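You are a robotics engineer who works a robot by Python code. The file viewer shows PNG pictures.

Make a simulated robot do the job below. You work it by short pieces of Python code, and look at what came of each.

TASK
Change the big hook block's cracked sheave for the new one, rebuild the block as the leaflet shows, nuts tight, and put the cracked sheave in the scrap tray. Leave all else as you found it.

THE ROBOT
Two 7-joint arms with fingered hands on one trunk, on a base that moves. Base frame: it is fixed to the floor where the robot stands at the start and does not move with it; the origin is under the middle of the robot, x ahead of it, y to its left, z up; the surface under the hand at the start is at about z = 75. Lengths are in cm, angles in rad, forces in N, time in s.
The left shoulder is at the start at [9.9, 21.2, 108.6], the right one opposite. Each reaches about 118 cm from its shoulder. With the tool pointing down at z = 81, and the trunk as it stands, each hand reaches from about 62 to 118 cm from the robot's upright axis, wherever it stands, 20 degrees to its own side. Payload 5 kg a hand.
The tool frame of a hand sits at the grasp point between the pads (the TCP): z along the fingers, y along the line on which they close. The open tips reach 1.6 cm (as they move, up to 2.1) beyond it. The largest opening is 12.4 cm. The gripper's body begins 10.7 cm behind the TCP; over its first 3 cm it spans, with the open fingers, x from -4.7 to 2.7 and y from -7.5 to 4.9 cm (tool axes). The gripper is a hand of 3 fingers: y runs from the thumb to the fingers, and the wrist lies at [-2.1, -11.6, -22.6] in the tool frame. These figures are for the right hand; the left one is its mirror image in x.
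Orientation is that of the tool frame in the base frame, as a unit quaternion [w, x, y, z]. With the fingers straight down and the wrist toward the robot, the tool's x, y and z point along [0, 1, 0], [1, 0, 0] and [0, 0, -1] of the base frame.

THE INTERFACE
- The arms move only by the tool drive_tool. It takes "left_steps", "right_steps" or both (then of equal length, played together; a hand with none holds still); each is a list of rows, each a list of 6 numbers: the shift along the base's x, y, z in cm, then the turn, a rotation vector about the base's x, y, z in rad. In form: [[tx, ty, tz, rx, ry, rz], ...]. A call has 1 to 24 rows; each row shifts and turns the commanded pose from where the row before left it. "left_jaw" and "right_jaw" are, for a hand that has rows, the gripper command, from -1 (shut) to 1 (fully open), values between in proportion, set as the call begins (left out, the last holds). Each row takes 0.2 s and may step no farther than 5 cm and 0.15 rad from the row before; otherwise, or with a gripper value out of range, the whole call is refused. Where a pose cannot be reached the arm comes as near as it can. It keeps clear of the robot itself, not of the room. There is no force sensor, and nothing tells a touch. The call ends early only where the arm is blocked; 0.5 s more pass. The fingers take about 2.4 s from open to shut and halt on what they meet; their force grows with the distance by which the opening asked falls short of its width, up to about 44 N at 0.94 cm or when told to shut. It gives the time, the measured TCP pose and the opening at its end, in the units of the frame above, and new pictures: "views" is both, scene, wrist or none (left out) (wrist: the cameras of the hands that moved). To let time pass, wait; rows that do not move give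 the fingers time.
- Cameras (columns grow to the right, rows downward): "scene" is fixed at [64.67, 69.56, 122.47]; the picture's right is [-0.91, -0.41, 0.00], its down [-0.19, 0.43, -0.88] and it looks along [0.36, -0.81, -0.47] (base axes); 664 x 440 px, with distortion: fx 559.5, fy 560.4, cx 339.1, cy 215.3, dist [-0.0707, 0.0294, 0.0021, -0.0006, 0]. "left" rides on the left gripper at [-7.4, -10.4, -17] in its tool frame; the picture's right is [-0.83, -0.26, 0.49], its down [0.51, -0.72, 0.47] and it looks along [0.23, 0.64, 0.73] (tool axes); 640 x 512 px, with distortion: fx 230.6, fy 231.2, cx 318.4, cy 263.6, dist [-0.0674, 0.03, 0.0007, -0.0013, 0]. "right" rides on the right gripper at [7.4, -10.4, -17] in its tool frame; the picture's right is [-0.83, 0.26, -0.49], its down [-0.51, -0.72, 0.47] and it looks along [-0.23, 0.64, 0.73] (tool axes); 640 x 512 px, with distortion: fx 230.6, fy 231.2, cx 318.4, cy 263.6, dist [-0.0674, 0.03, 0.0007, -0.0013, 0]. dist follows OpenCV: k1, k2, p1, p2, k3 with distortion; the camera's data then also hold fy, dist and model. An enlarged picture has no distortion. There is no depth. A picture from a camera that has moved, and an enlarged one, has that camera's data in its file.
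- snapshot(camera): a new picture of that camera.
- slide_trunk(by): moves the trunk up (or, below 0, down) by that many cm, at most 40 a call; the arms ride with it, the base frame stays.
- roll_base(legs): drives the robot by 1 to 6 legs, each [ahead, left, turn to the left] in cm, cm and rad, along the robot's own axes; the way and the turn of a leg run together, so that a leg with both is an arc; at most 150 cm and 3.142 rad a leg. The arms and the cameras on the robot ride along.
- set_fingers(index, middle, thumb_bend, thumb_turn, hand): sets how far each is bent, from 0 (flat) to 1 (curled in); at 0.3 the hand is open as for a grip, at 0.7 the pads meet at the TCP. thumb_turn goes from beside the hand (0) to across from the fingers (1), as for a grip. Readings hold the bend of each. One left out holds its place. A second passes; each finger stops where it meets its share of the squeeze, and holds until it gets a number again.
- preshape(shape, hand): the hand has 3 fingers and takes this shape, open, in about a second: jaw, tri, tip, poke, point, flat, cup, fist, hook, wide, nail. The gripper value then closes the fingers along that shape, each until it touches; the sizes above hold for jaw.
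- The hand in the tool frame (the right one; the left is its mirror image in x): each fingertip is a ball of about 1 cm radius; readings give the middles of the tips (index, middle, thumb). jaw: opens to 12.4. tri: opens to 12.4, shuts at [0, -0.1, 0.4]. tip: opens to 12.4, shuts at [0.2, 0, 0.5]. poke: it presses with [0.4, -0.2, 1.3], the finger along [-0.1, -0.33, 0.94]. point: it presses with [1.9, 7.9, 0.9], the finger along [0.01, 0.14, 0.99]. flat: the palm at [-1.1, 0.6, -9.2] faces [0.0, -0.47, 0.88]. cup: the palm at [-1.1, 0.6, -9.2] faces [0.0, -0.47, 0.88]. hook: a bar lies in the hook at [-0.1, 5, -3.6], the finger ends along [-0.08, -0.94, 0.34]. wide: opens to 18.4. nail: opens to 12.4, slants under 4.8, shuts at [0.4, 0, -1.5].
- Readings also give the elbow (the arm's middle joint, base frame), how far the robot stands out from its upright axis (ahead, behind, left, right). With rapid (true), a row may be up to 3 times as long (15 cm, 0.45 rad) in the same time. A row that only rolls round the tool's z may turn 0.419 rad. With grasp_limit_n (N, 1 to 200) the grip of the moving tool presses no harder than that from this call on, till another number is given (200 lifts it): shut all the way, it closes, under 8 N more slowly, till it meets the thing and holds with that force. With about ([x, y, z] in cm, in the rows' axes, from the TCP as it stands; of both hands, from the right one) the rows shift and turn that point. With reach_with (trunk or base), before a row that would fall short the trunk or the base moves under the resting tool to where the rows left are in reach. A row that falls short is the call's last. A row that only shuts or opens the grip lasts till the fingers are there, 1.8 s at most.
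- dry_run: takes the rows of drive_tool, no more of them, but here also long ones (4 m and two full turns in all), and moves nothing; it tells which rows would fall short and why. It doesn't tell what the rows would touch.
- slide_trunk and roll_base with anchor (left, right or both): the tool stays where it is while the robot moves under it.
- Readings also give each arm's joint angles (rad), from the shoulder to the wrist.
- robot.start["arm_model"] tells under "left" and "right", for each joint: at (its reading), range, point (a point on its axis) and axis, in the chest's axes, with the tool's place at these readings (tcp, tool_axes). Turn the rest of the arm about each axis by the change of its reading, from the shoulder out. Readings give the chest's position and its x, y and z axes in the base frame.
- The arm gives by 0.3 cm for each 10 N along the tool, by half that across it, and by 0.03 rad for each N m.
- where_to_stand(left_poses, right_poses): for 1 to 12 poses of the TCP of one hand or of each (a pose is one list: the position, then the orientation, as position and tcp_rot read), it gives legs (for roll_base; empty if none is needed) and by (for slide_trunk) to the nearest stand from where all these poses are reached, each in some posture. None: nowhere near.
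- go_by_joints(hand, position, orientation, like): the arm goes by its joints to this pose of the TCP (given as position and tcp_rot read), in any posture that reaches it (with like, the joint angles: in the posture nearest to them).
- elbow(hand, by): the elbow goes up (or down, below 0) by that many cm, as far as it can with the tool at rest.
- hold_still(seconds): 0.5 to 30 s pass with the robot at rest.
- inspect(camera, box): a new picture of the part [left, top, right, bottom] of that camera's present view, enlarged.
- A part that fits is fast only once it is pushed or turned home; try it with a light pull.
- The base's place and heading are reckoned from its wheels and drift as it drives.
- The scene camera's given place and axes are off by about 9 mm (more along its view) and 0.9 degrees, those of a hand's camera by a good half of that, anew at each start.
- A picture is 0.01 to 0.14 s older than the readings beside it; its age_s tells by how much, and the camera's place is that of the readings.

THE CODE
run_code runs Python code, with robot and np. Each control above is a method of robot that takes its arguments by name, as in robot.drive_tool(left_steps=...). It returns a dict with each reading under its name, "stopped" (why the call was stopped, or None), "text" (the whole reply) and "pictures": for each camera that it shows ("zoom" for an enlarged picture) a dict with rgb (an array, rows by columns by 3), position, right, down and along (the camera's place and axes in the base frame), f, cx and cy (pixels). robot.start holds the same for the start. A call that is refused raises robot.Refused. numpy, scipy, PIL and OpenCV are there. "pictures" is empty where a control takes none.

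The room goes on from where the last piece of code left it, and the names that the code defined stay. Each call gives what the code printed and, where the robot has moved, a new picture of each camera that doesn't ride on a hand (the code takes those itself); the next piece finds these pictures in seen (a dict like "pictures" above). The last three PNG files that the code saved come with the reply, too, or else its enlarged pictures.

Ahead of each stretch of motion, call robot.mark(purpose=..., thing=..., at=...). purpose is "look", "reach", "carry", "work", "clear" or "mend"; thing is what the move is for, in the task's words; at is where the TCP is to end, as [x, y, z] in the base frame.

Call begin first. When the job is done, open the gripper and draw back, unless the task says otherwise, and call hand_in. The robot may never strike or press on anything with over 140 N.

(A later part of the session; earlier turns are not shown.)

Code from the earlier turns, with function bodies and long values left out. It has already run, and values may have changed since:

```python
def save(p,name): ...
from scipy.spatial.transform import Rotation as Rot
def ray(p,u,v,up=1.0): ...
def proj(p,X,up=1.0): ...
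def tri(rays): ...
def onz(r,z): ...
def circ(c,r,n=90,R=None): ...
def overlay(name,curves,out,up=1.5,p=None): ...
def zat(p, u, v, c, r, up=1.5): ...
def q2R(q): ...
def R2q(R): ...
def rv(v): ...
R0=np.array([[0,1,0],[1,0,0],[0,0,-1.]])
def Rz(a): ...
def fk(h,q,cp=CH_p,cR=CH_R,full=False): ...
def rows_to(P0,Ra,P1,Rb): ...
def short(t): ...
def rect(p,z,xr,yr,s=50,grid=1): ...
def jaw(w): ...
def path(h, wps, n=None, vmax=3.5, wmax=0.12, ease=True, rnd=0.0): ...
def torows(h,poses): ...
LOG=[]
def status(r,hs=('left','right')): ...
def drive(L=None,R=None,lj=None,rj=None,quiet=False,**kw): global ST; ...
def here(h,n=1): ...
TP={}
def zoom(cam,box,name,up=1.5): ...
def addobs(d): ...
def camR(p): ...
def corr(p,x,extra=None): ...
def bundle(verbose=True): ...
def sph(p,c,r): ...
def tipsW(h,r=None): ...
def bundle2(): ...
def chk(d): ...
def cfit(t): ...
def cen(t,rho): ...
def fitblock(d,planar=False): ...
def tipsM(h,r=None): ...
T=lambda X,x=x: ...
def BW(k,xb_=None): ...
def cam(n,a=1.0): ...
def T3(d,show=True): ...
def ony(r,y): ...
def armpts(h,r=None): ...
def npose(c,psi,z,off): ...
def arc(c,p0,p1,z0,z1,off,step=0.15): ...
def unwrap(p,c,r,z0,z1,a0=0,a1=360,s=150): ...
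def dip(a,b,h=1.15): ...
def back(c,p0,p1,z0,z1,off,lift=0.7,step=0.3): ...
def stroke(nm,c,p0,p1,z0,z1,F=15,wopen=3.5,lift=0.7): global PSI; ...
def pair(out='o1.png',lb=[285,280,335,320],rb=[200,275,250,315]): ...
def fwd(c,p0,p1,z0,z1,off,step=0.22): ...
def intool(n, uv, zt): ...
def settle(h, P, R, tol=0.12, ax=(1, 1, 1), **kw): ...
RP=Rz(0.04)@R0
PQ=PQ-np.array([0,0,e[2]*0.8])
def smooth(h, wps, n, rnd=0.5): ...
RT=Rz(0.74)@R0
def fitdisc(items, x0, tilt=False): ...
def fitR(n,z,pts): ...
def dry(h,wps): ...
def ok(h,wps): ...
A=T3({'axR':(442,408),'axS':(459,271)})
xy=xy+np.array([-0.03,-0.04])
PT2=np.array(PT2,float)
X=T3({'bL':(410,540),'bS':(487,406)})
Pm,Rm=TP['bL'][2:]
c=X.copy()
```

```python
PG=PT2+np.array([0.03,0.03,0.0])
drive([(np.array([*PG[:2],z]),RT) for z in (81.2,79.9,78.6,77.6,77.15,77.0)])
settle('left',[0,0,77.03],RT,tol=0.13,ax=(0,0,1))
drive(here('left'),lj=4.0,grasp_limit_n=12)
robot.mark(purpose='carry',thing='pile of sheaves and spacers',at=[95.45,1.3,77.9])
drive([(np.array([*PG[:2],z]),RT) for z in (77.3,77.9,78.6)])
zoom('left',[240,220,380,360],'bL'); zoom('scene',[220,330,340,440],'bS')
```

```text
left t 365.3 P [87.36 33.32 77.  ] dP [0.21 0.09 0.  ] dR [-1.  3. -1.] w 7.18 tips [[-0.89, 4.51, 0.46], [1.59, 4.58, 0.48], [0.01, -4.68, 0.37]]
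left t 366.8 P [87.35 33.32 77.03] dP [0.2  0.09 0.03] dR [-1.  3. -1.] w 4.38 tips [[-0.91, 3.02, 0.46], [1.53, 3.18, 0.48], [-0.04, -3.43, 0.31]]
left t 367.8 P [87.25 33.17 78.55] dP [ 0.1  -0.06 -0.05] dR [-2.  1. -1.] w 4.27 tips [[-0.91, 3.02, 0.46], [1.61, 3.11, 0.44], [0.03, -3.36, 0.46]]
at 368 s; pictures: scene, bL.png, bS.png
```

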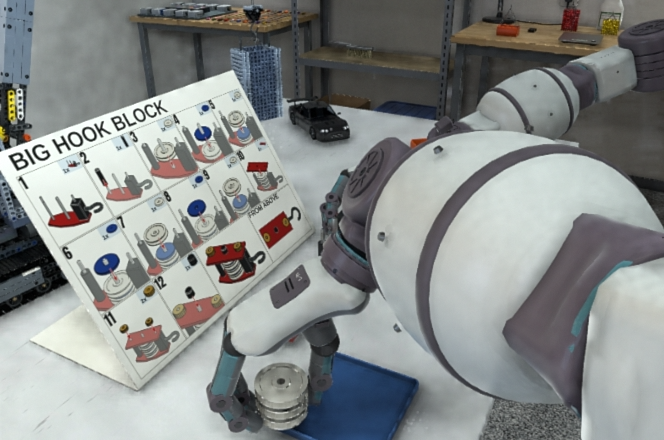

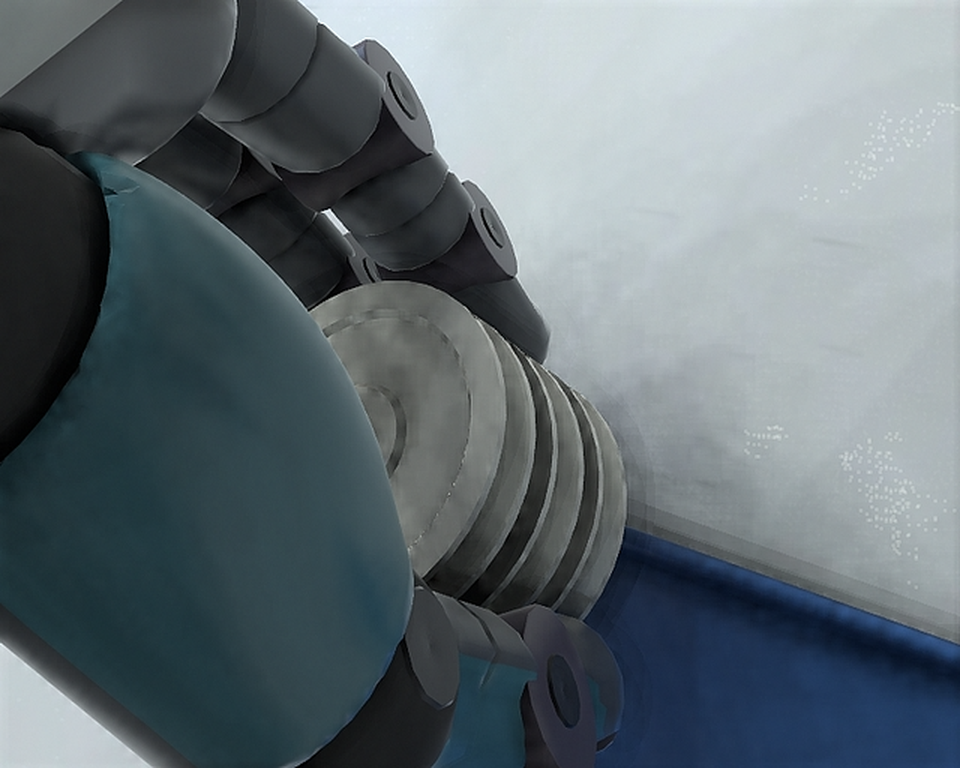

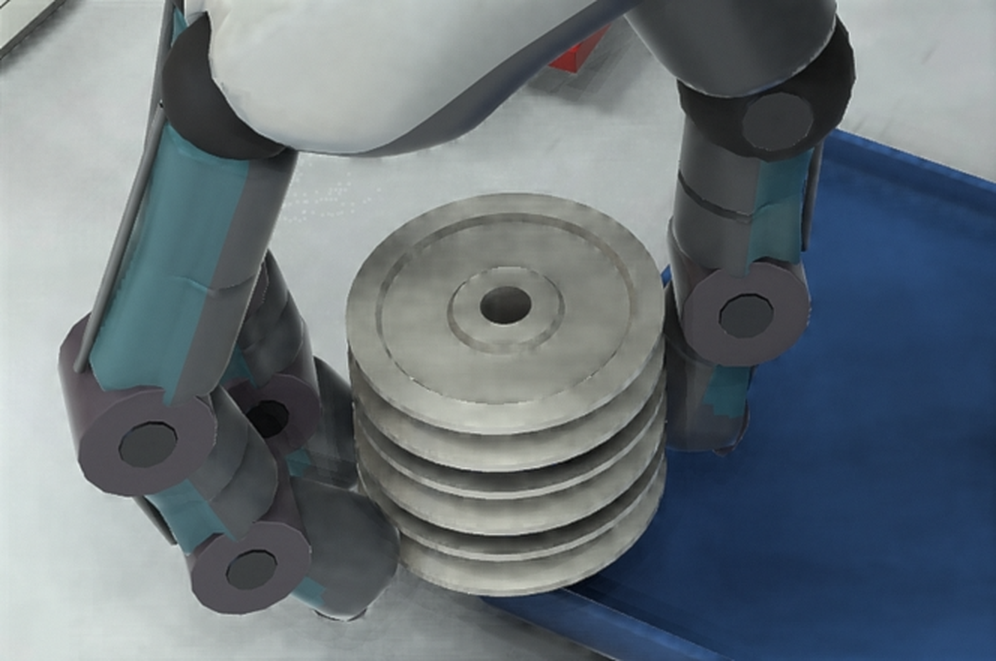

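```python
PH=np.array([95.45,1.28,84.45])
drive(smooth('left',[([87.2,33.0,82.0],RT),([89.5,26,86.2],Rz(0.58)@R0),([94.8,8.5,86.3],Rz(0.1)@R0),([95.45,2.2,86.0],RP),(PH,RP)],22,rnd=0.6))
RB2=[185,215,305,335]; SB2=[285,160,385,260]
zoom('right',RB2,'hR'); zoom('scene',SB2,'hS'); zoom('left',[250,240,370,360],'hL')
```

```text
left t 372.7 P [95.55  1.42 84.2 ] dP [ 0.1   0.14 -0.25] dR [-0.  6. -0.] w 4.23 tips [[-0.81, 3.0, 0.56], [1.61, 3.11, 0.44], [-0.1, -3.46, 0.45]]
at 373 s; pictures: scene, hR.png, hS.png, hL.png
```

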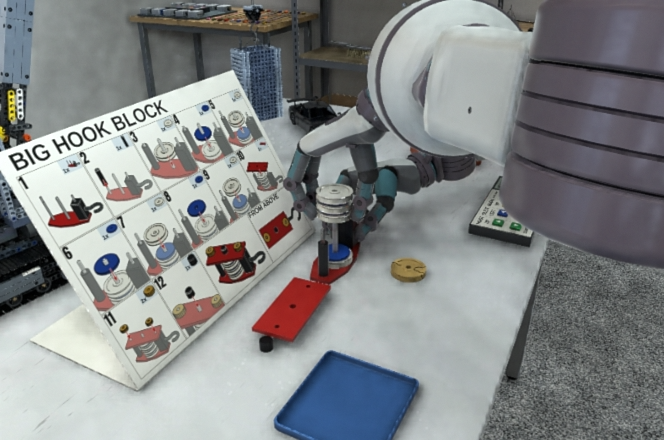

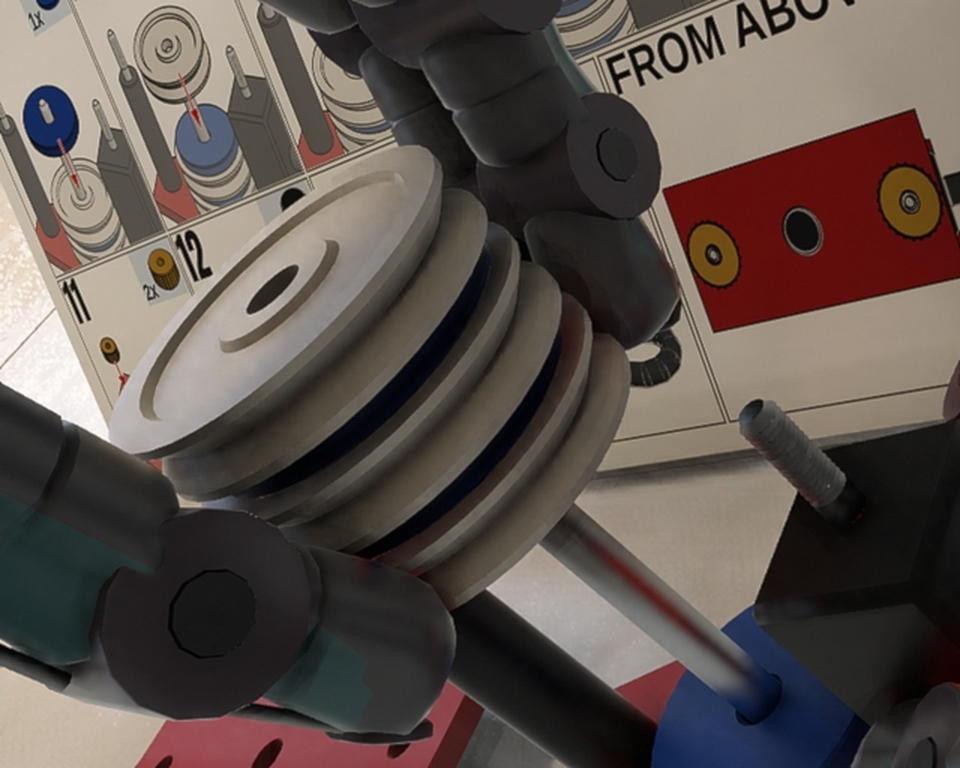

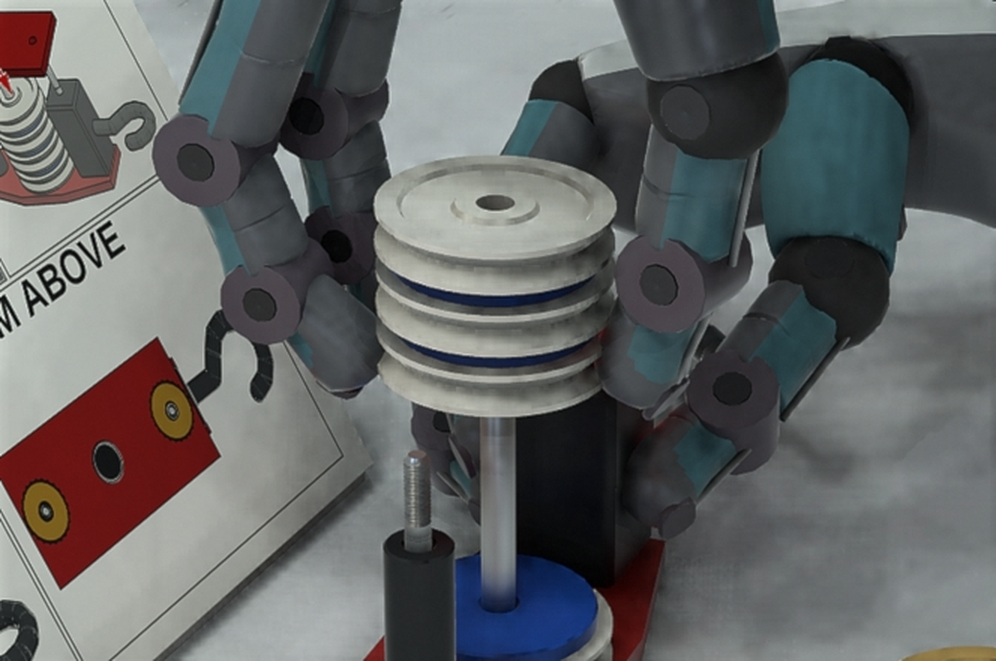

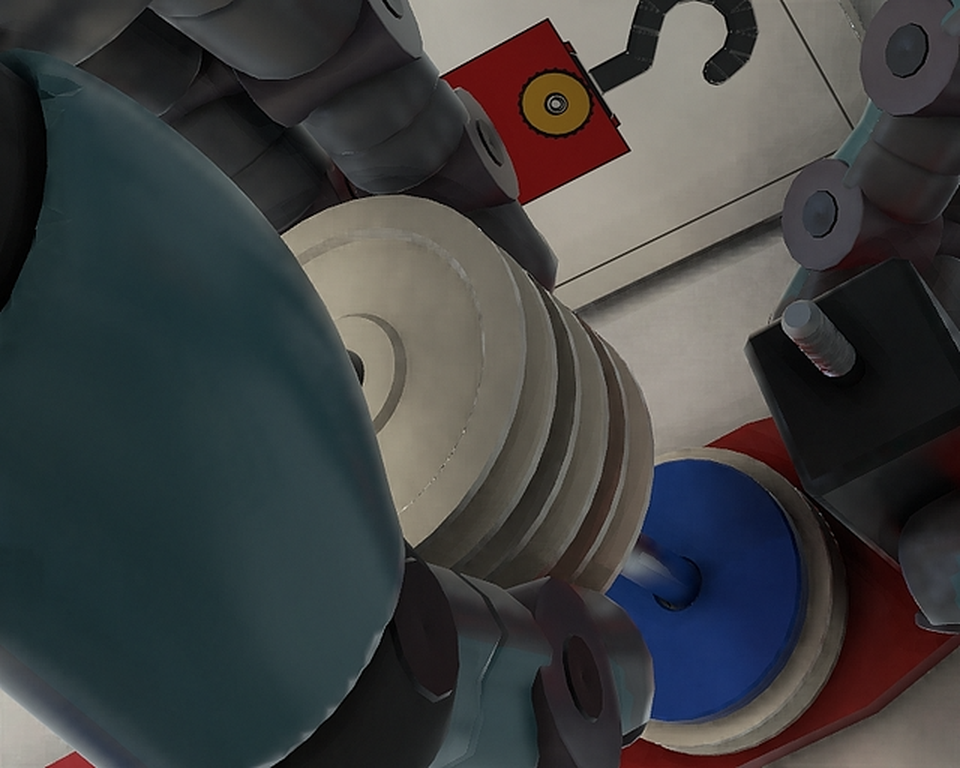

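```python
Ht=T3({'hR':(273,290),'hS':(495,203)}); Ab=T3({'hR':(758,699),'hS':(499,603)})
top=[('hR',0,2.7,[(110,435),(135,385),(200,300),(300,205),(370,158),(410,146),(430,165),(400,240),(330,325),(230,410),(150,450)]),('hS',0,2.7,[(374,206),(400,174),(450,158),(500,155),(560,162),(600,182),(616,210),(590,240),(540,256),(490,259),(430,250),(390,230)])]
bot=[('hR',0,2.7,[(626,355),(630,385),(610,440),(570,505),(520,560),(460,603)]),('hS',0,2.7,[(378,368),(400,393),(440,410),(495,416),(550,410),(590,396)])]
xt=fitdisc(top,Ht,tilt=True); xb=fitdisc(bot,Ht-[0,0,3.75])
xa=fitdisc([(n,3.75,R_,p) for n,_,R_,p in top]+bot,xb,tilt=True)
print('axle tip before',A)
a=rv([xa[3],xa[4],0])
for n in ('hR','hS'):
    overlay(n,[circ(xa[:3]+a@[0,0,dz],2.7,R=a) for dz in (0,0.9,1.425,3.75)]+[circ(A,0.225),circ([A[0],A[1],77],0.4)],n+'o.png',p=cam(n))
```

```text
[95.65  1.72 87.44] [0.03 0.03]
[95.66  1.64 76.97] [0.02 0.02]
disc [95.65  1.68 87.39  0.   -0.02] rms 0.044
disc [95.62  1.64 83.47] rms 0.051
disc [95.72  1.7  83.63  0.   -0.02] rms 0.155
axle tip before [95.69  1.45 82.79]
at 373 s; pictures: hRo.png, hSo.png
```

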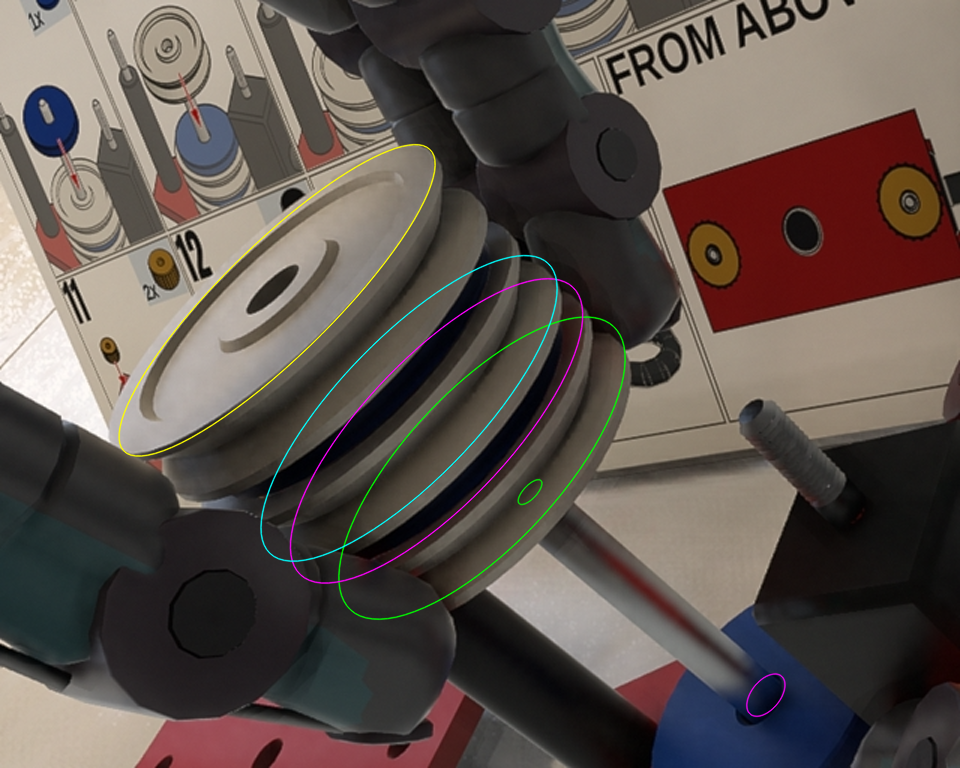

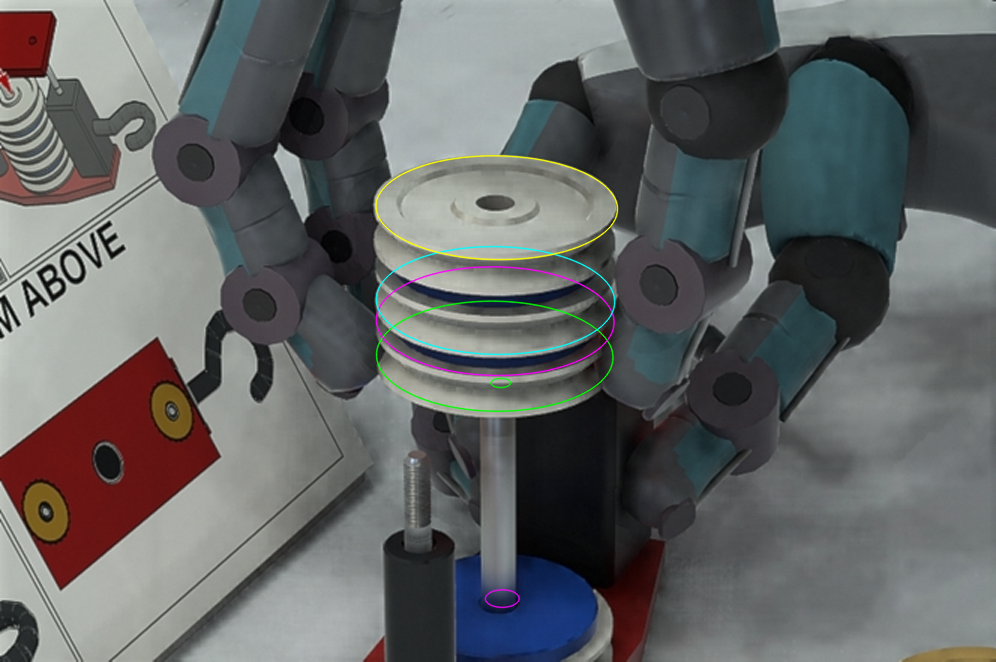

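```python
print(onz(ray(cam('hR'),752,410,1.5),83.27), onz(ray(cam('axR'),787,276,1.5),83.27))
print(onz(ray(cam('hS'),416,454,1.5),83.29), onz(ray(cam('axS'),362,362,1.5),83.29))
def axis_xy(d):
    # vertical line through pixels of a post's centre line in two or more views
    M=[];b=[]
    for n,uvs in d.items():
        for uv in uvs:
            o,dd=ray(cam(n),*uv,1.5); nn=np.array([-dd[1],dd[0]]); nn/=np.linalg.norm(nn); M.append(nn); b.append(nn@o[:2])
    return np.linalg.lstsq(np.array(M),np.array(b),rcond=None)[0], M
def side(n,uv,c):
    o,dd=ray(cam(n),*uv,1.5); nn=np.array([-dd[1],dd[0]]); nn/=np.linalg.norm(nn); return nn, nn@(o[:2]-np.array(c[:2]))
c=[95.65,1.6]
for n,uv in [('hR',(574,503)),('hR',(541,540)),('hS',(479.5,425)),('hS',(515,425)),('hR',(273,290)),('hS',(495,203)),('hS',(378,365)),('hR',(610,335)),('hR',(420,147)),('hR',(125,453))]: print(n,uv,side(n,uv,c))
xa=fitdisc([(n,3.97,R_,p) for n,_,R_,p in top]+bot,xb,tilt=True)
```

```text
[95.87 -3.44 83.27] [95.91 -3.54 83.27]
[95.59  6.1  83.29] [95.44  6.08 83.29]
hR (574, 503) (array([-0.87,  0.5 ]), np.float64(-0.4019789652211283))
hR (541, 540) (array([-0.88,  0.47]), np.float64(0.3194721852878002))
hS (479.5, 425) (array([0.9 , 0.43]), np.float64(0.4603983093289249))
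hS (515, 425) (array([0.91, 0.42]), np.float64(-0.35920379573985595))
hR (273, 290) (array([-0.88,  0.48]), np.float64(0.07987244411026274))
hS (495, 203) (array([0.91, 0.42]), np.float64(0.06504145973745556))
hS (378, 365) (array([0.89, 0.45]), np.float64(2.7676789516061477))
hR (610, 335) (array([-0.81,  0.59]), np.float64(-2.5703108305449858))
hR (420, 147) (array([-0.81,  0.59]), np.float64(-2.5786943720159976))
hR (125, 453) (array([-0.93,  0.36]), np.float64(2.740801505378842))
disc [95.7   1.68 83.43  0.   -0.01] rms 0.056
at 373 s; pictures: none, as the robot has not moved
```

```python
xy=PH[:2]+np.array([0.04,-0.13])
drive([(np.array([*xy,z]),RP) for z in (84.3,84.0,83.7,83.35,83.0)])
zoom('right',RB2,'hR'); zoom('scene',SB2,'hS')
```

```text
left t 374.1 P [95.48  1.32 82.97] dP [-0.01  0.17 -0.03] dR [-0.  6. -0.] w 4.35 tips [[-0.81, 3.0, 0.56], [1.61, 3.11, 0.44], [0.0, -3.34, 0.34]]
at 374 s; pictures: scene, hR.png, hS.png
```

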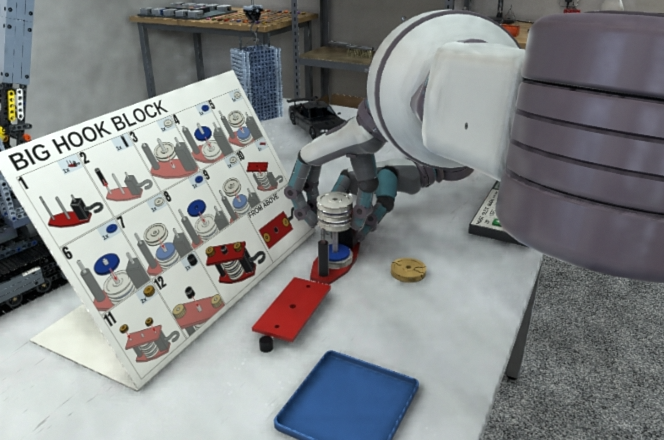

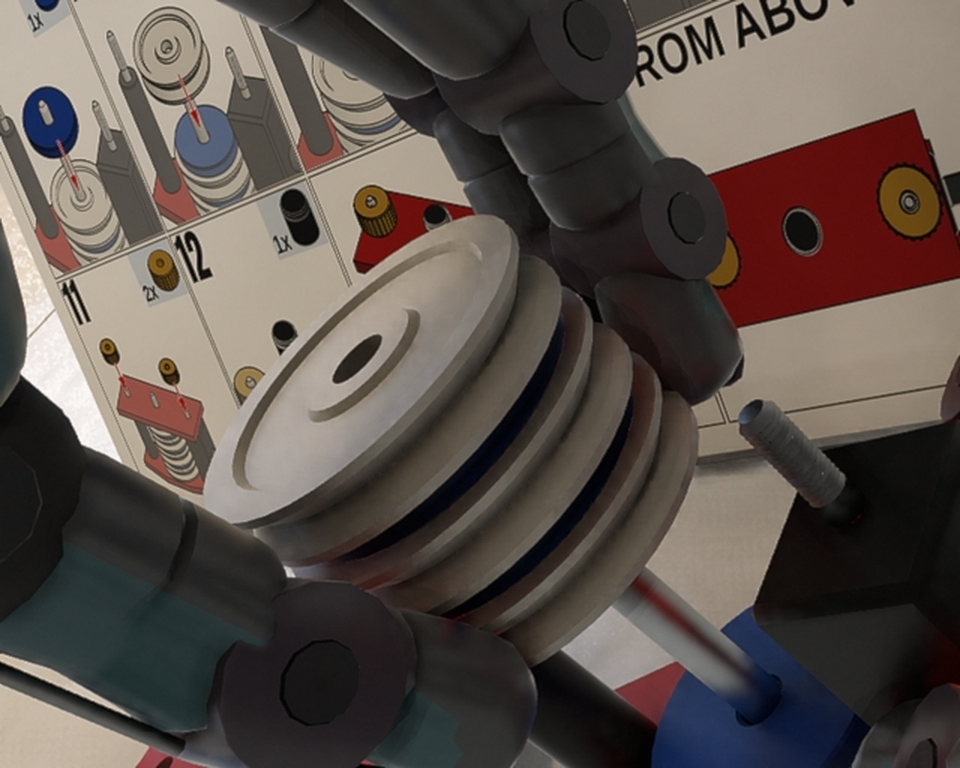

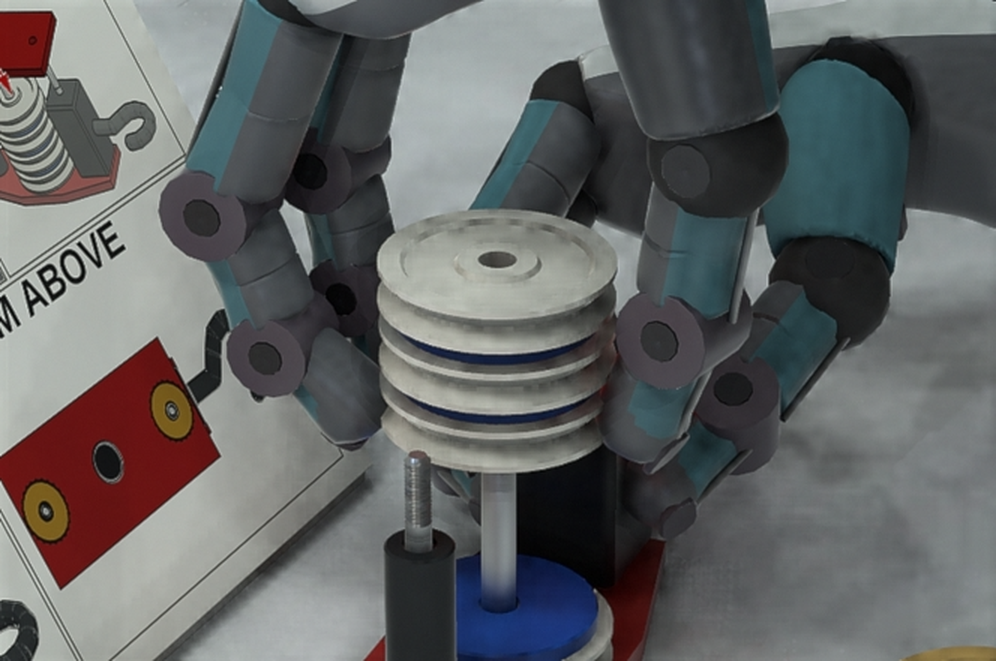

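```python
print(T3({'hR':(357,360),'hS':(497,259)}))
drive([(np.array([*xy,z]),RP) for z in (82.6,82.15,81.7,81.25,80.8,80.35,79.9,79.5)])
zoom('right',RB2,'hR'); zoom('scene',[285,185,385,285],'hS')
```

```text
[95.64  1.63 85.99] [0.05 0.05]
[95.64  1.63 85.99]
left t 376.0 P [95.67  1.29 79.54] dP [0.18 0.14 0.04] dR [-0.  6. -0.] w 4.37 tips [[-0.81, 3.0, 0.56], [1.58, 3.17, 0.32], [0.0, -3.34, 0.34]]
at 376 s; pictures: scene, hR.png, hS.png
```

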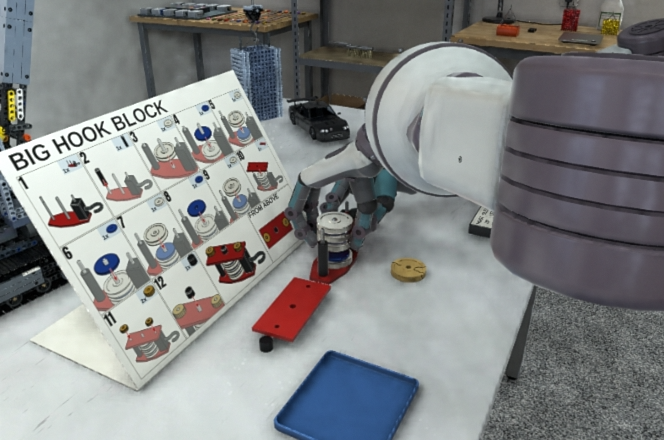

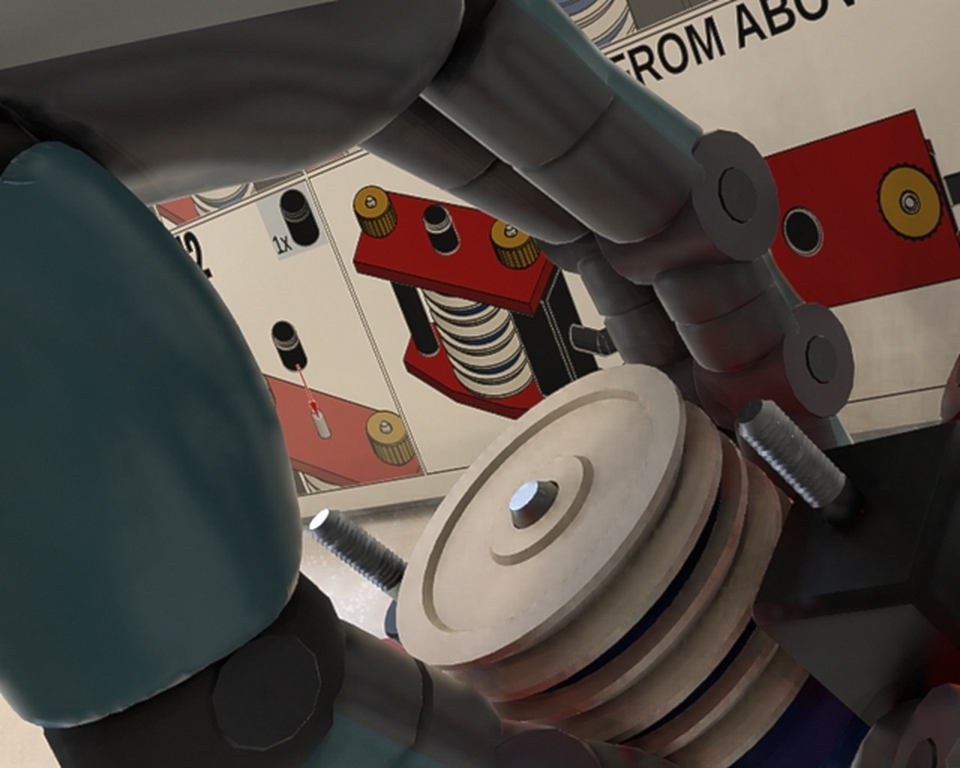

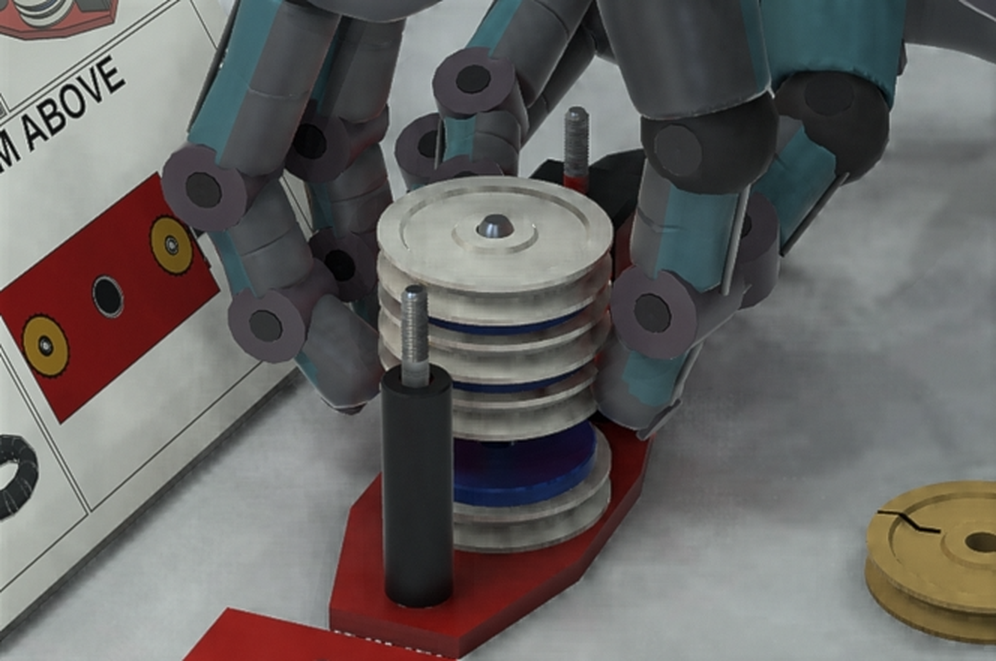

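```python
drive([(np.array([*xy,z]),RP) for z in (79.0,78.5,78.15,78.0)])
robot.mark(purpose='clear',thing='pile of sheaves and spacers',at=[*xy,83])
drive(here('left'),lj=7.2)
PQ=np.array(PQ,float)
robot.mark(purpose='reach',thing='top plate',at=list(PQ))
drive(path('left',[([95.45,1.6,82.0],RP),([95.3,6,84.0],RP),([95.05,14,82.5],RP),(PQ+[0,0,2.6],RP)],vmax=3.0,rnd=0.6))
zoom('scene',[300,200,380,290],'o1'); zoom('left',[200,190,400,390],'bL'); zoom('scene',[220,250,350,370],'bS')
```

```text
left t 377.1 P [95.69  1.21 77.87] dP [ 0.2   0.06 -0.13] dR [-0.  6. -0.] w 4.37 tips [[-0.81, 3.0, 0.56], [1.58, 3.17, 0.32], [0.0, -3.34, 0.34]]
left t 378.7 P [95.7   1.21 77.86] dP [ 0.21  0.06 -0.14] dR [-0.  6. -0.] w 7.16 tips [[-0.79, 4.47, 0.47], [1.52, 4.54, 0.55], [0.02, -4.74, 0.39]]
left t 380.8 P [95.06 16.33 79.78] dP [ 0.08  0.13 -0.03] dR [-0.  6. -0.] w 7.18 tips [[-0.79, 4.47, 0.47], [1.57, 4.6, 0.52], [0.02, -4.74, 0.39]]
at 381 s; pictures: scene, o1.png, bL.png, bS.png
```

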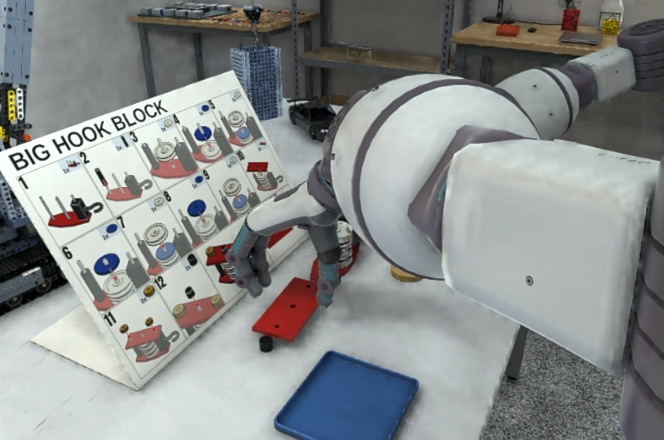

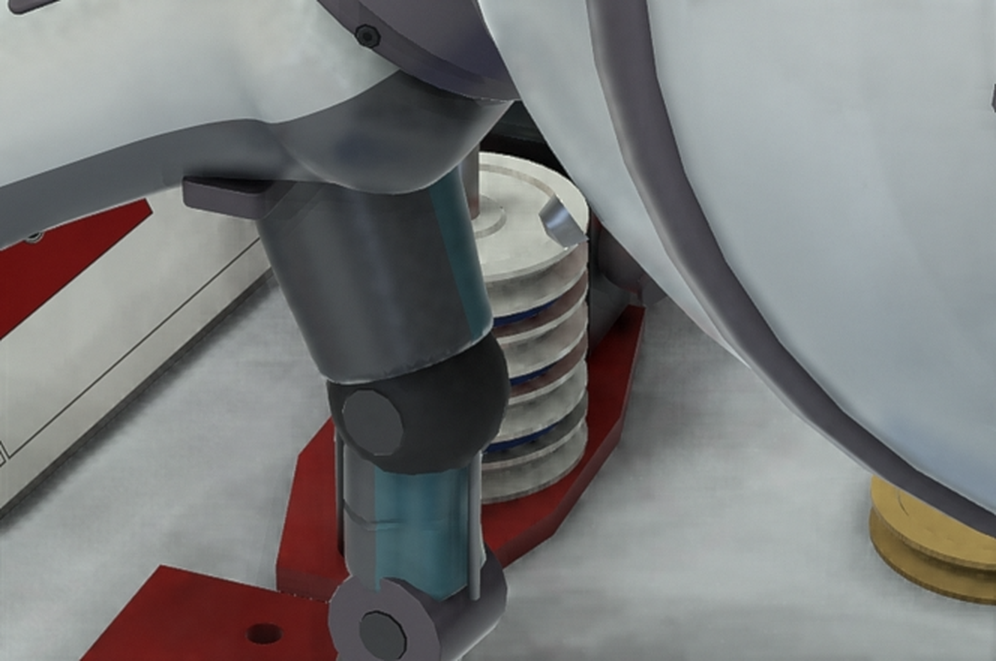

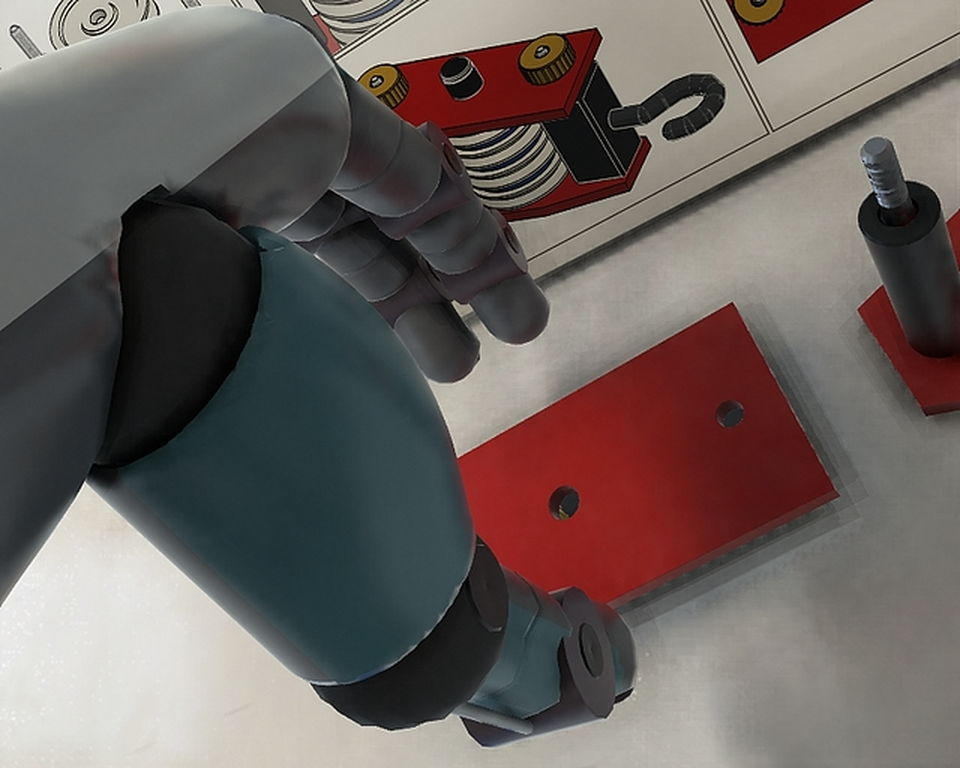

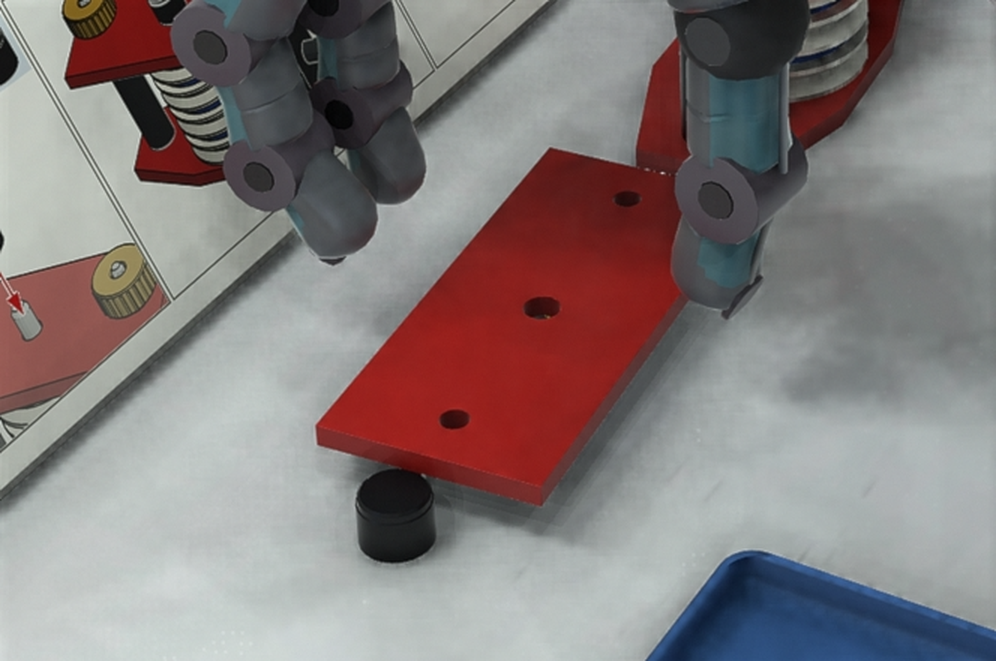

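```python
Hm=T3({'bL':(564,502),'bS':(542,308)}); Hb=T3({'bL':(730,414),'bS':(627,199)}); Ha=onz(ray(cam('bS'),454,419,1.5),Hm[2]); print(Ha)
Pm,Rm=TP['bL'][2:]; e=Rm.T@(Hm-Pm); print('in tool',e,'yaw',np.arctan2(-(Ha-Hb)[0],(Ha-Hb)[1]))
for c_,r_ in LOG:
    if abs(c_['left'][0][1]-16.2)<0.3 and r_['left_position'][2]<80: print(c_['left'][0],r_['t'],r_['left_position'],r_['left_grip_width'],r_['left_fingertips'])
```

```text
[94.9  16.84 76.95] [0.07 0.07]
[95.11 11.84 76.94] [0.08 0.08]
[94.83 21.39 76.95]
in tool [ 0.51 -0.12  2.83] yaw 0.029605031571608247
[94.98 16.2  77.85] 272.0 [95.08, 16.35, 77.77] 5.23 [[-0.82, 3.42, 0.54], [1.64, 3.45, 0.42], [-0.01, -3.83, 0.41]]
[94.98 16.2  77.21] 273.0 [95.12, 16.21, 77.1] 5.24 [[-0.82, 3.42, 0.54], [1.64, 3.45, 0.42], [-0.01, -3.83, 0.41]]
[94.98 16.2  77.21] 274.5 [95.08, 16.22, 77.12] 6.84 [[-0.87, 4.37, 0.57], [1.65, 4.51, 0.5], [0.04, -4.63, 0.44]]
[94.98 16.2  79.81] 380.8 [95.06, 16.33, 79.78] 7.18 [[-0.79, 4.47, 0.47], [1.57, 4.6, 0.52], [0.02, -4.74, 0.39]]
at 381 s; pictures: none, as the robot has not moved
```

```python
PG=PQ+np.array([-0.06,0,0])
drive([(np.array([*PG[:2],z]),RP) for z in (79.1,78.2,77.5,77.2)])
drive(here('left'),lj=4.8,grasp_limit_n=10)
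robot.mark(purpose='carry',thing='top plate',at=[95.55,1.1,81.9])
PH=np.array([95.55,1.1,84.6])
drive(smooth('left',[([*PG[:2],81.5],RP),([95.0,14.5,85.4],RP),([95.5,2.5,85.7],RP),([95.55,1.1,85.3],RP),(PH,RP)],15,rnd=0.5))
RB3=[170,215,350,359]; SB3=[280,170,400,270]
zoom('right',RB3,'hR'); zoom('scene',SB3,'hS'); zoom('left',[250,230,400,350],'hL')
```

```text
left t 381.8 P [95.13 16.36 77.06] dP [ 0.21  0.16 -0.14] dR [-0.  6. -0.] w 7.18 tips [[-0.79, 4.47, 0.47], [1.57, 4.6, 0.52], [0.02, -4.74, 0.39]]
left t 383.1 P [95.13 16.36 77.06] dP [ 0.21  0.16 -0.14] dR [-0.  6. -0.] w 5.33 tips [[-0.81, 3.52, 0.5], [1.53, 3.49, 0.49], [-0.02, -3.83, 0.43]]
left t 386.6 P [95.66  1.23 84.59] dP [ 0.11  0.13 -0.01] dR [ 1.  7. -0.] w 5.18 tips [[-0.79, 3.4, 0.57], [1.53, 3.49, 0.49], [-0.02, -3.83, 0.43]]
at 387 s; pictures: scene, hR.png, hS.png, hL.png
```

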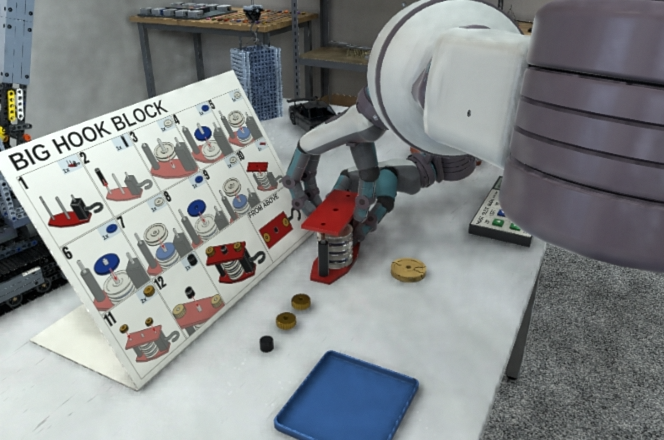

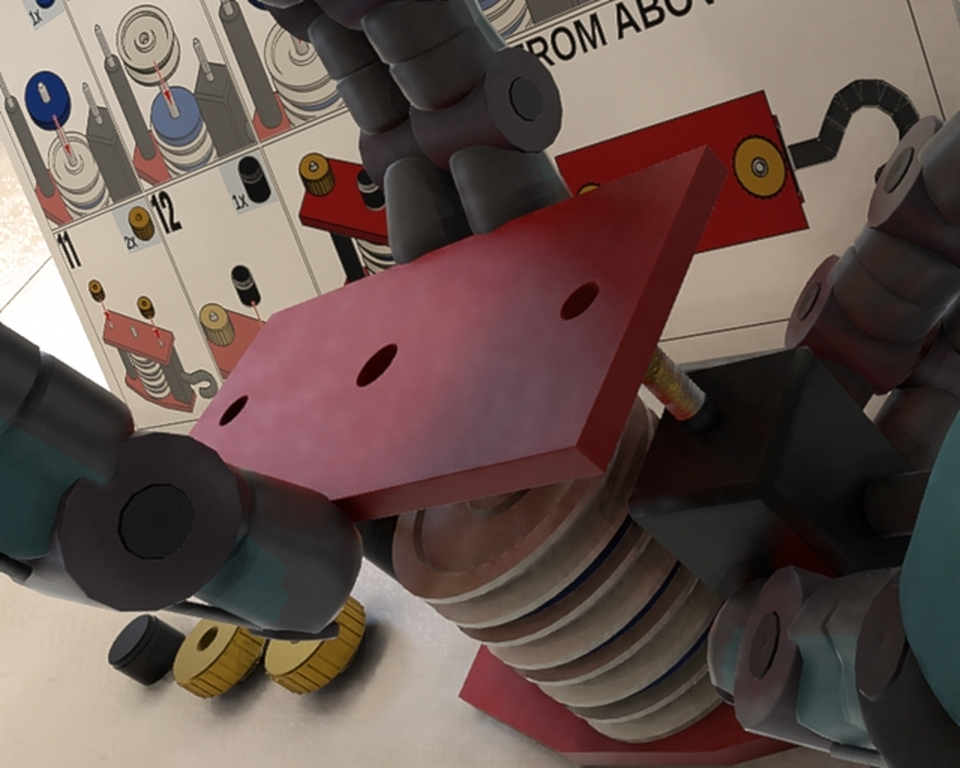

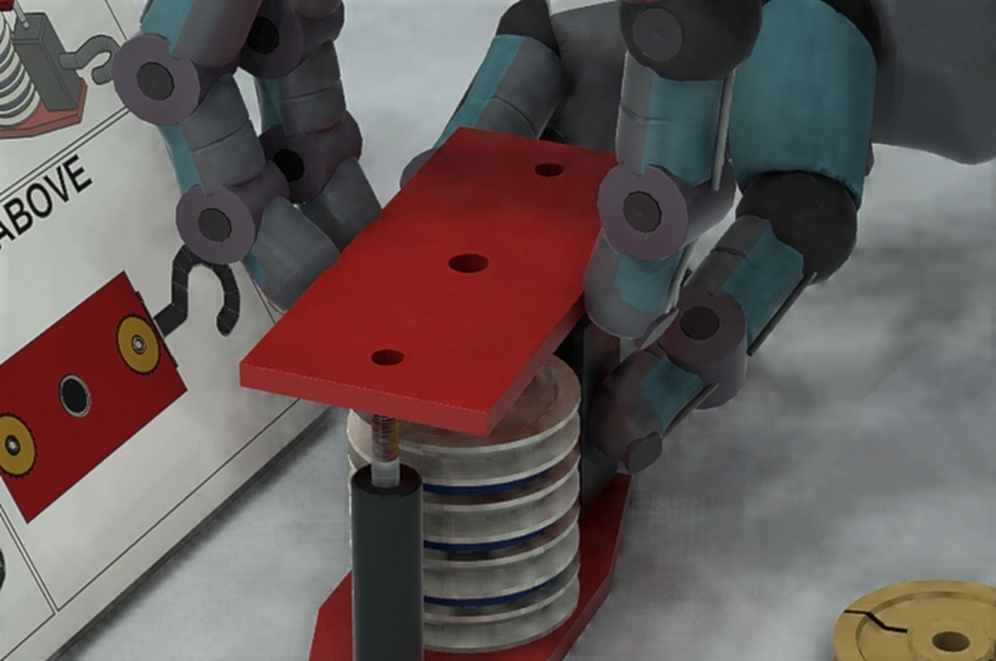

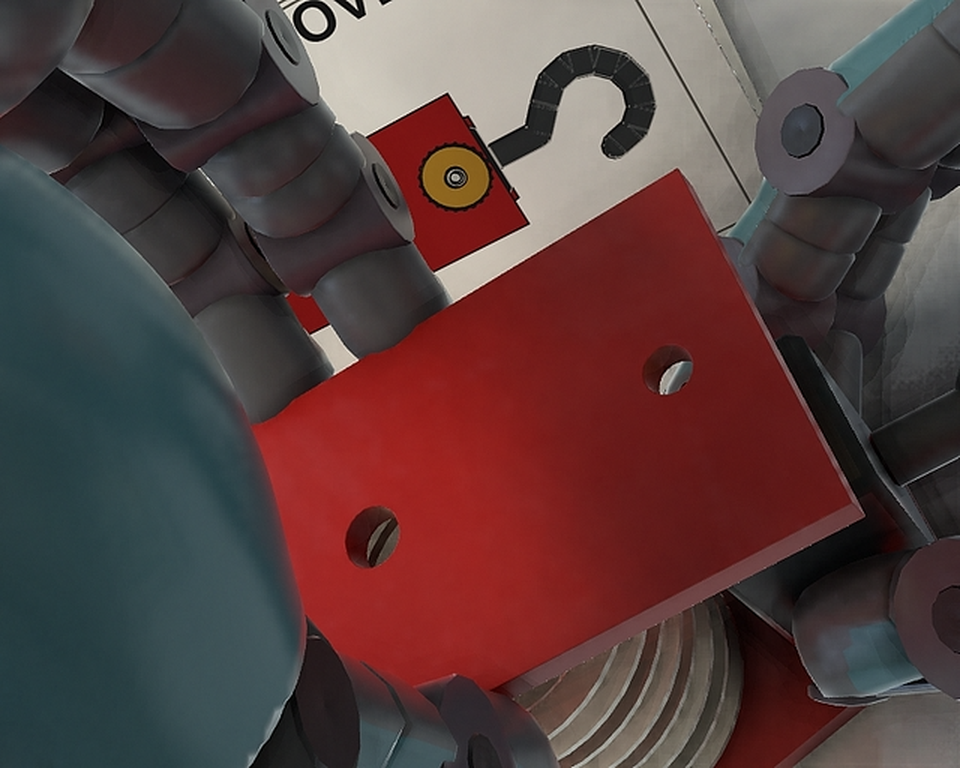

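```python
Ha=T3({'hR':(234,410),'hS':(387,357)}); Hm=T3({'hR':(377,365),'hS':(468,263)}); Hb=T3({'hR':(579,301),'hS':(549,170)})
print('plate yaw',np.arctan2(-(Ha-Hb)[0],(Ha-Hb)[1]))
zoom('right',[262,268,322,316],'zR'); zoom('scene',[305,212,355,262],'zS')
def post(c,r,z0,z1,p):
    o=p['position']; d=np.array(c)-o[:2]; d/=np.linalg.norm(d); nn=np.array([-d[1],d[0]])
    return [np.array([[*(c+s*r*nn),z0],[*(c+s*r*nn),z1]]) for s in (1,-1)]
for n in ('zR','zS'):
    p=cam(n); overlay(n,post(Ha[:2],0.3,81.06,83.29,p)+post(Hb[:2],0.3,81.06,83.29,p)+[circ([*Ha[:2],81.06],0.75),circ([*Hb[:2],81.06],0.3),circ([*Hm[:2],80.97],2.7)],n+'o.png',p=p)
```

```text
[95.38  6.24 84.15] [0.03 0.03]
[95.55  1.64 84.26] [0.03 0.03]
[95.72 -3.36 84.39] [0.02 0.02]
plate yaw 0.03604768865333626
at 387 s; pictures: zS.png, zRo.png, zSo.png
```

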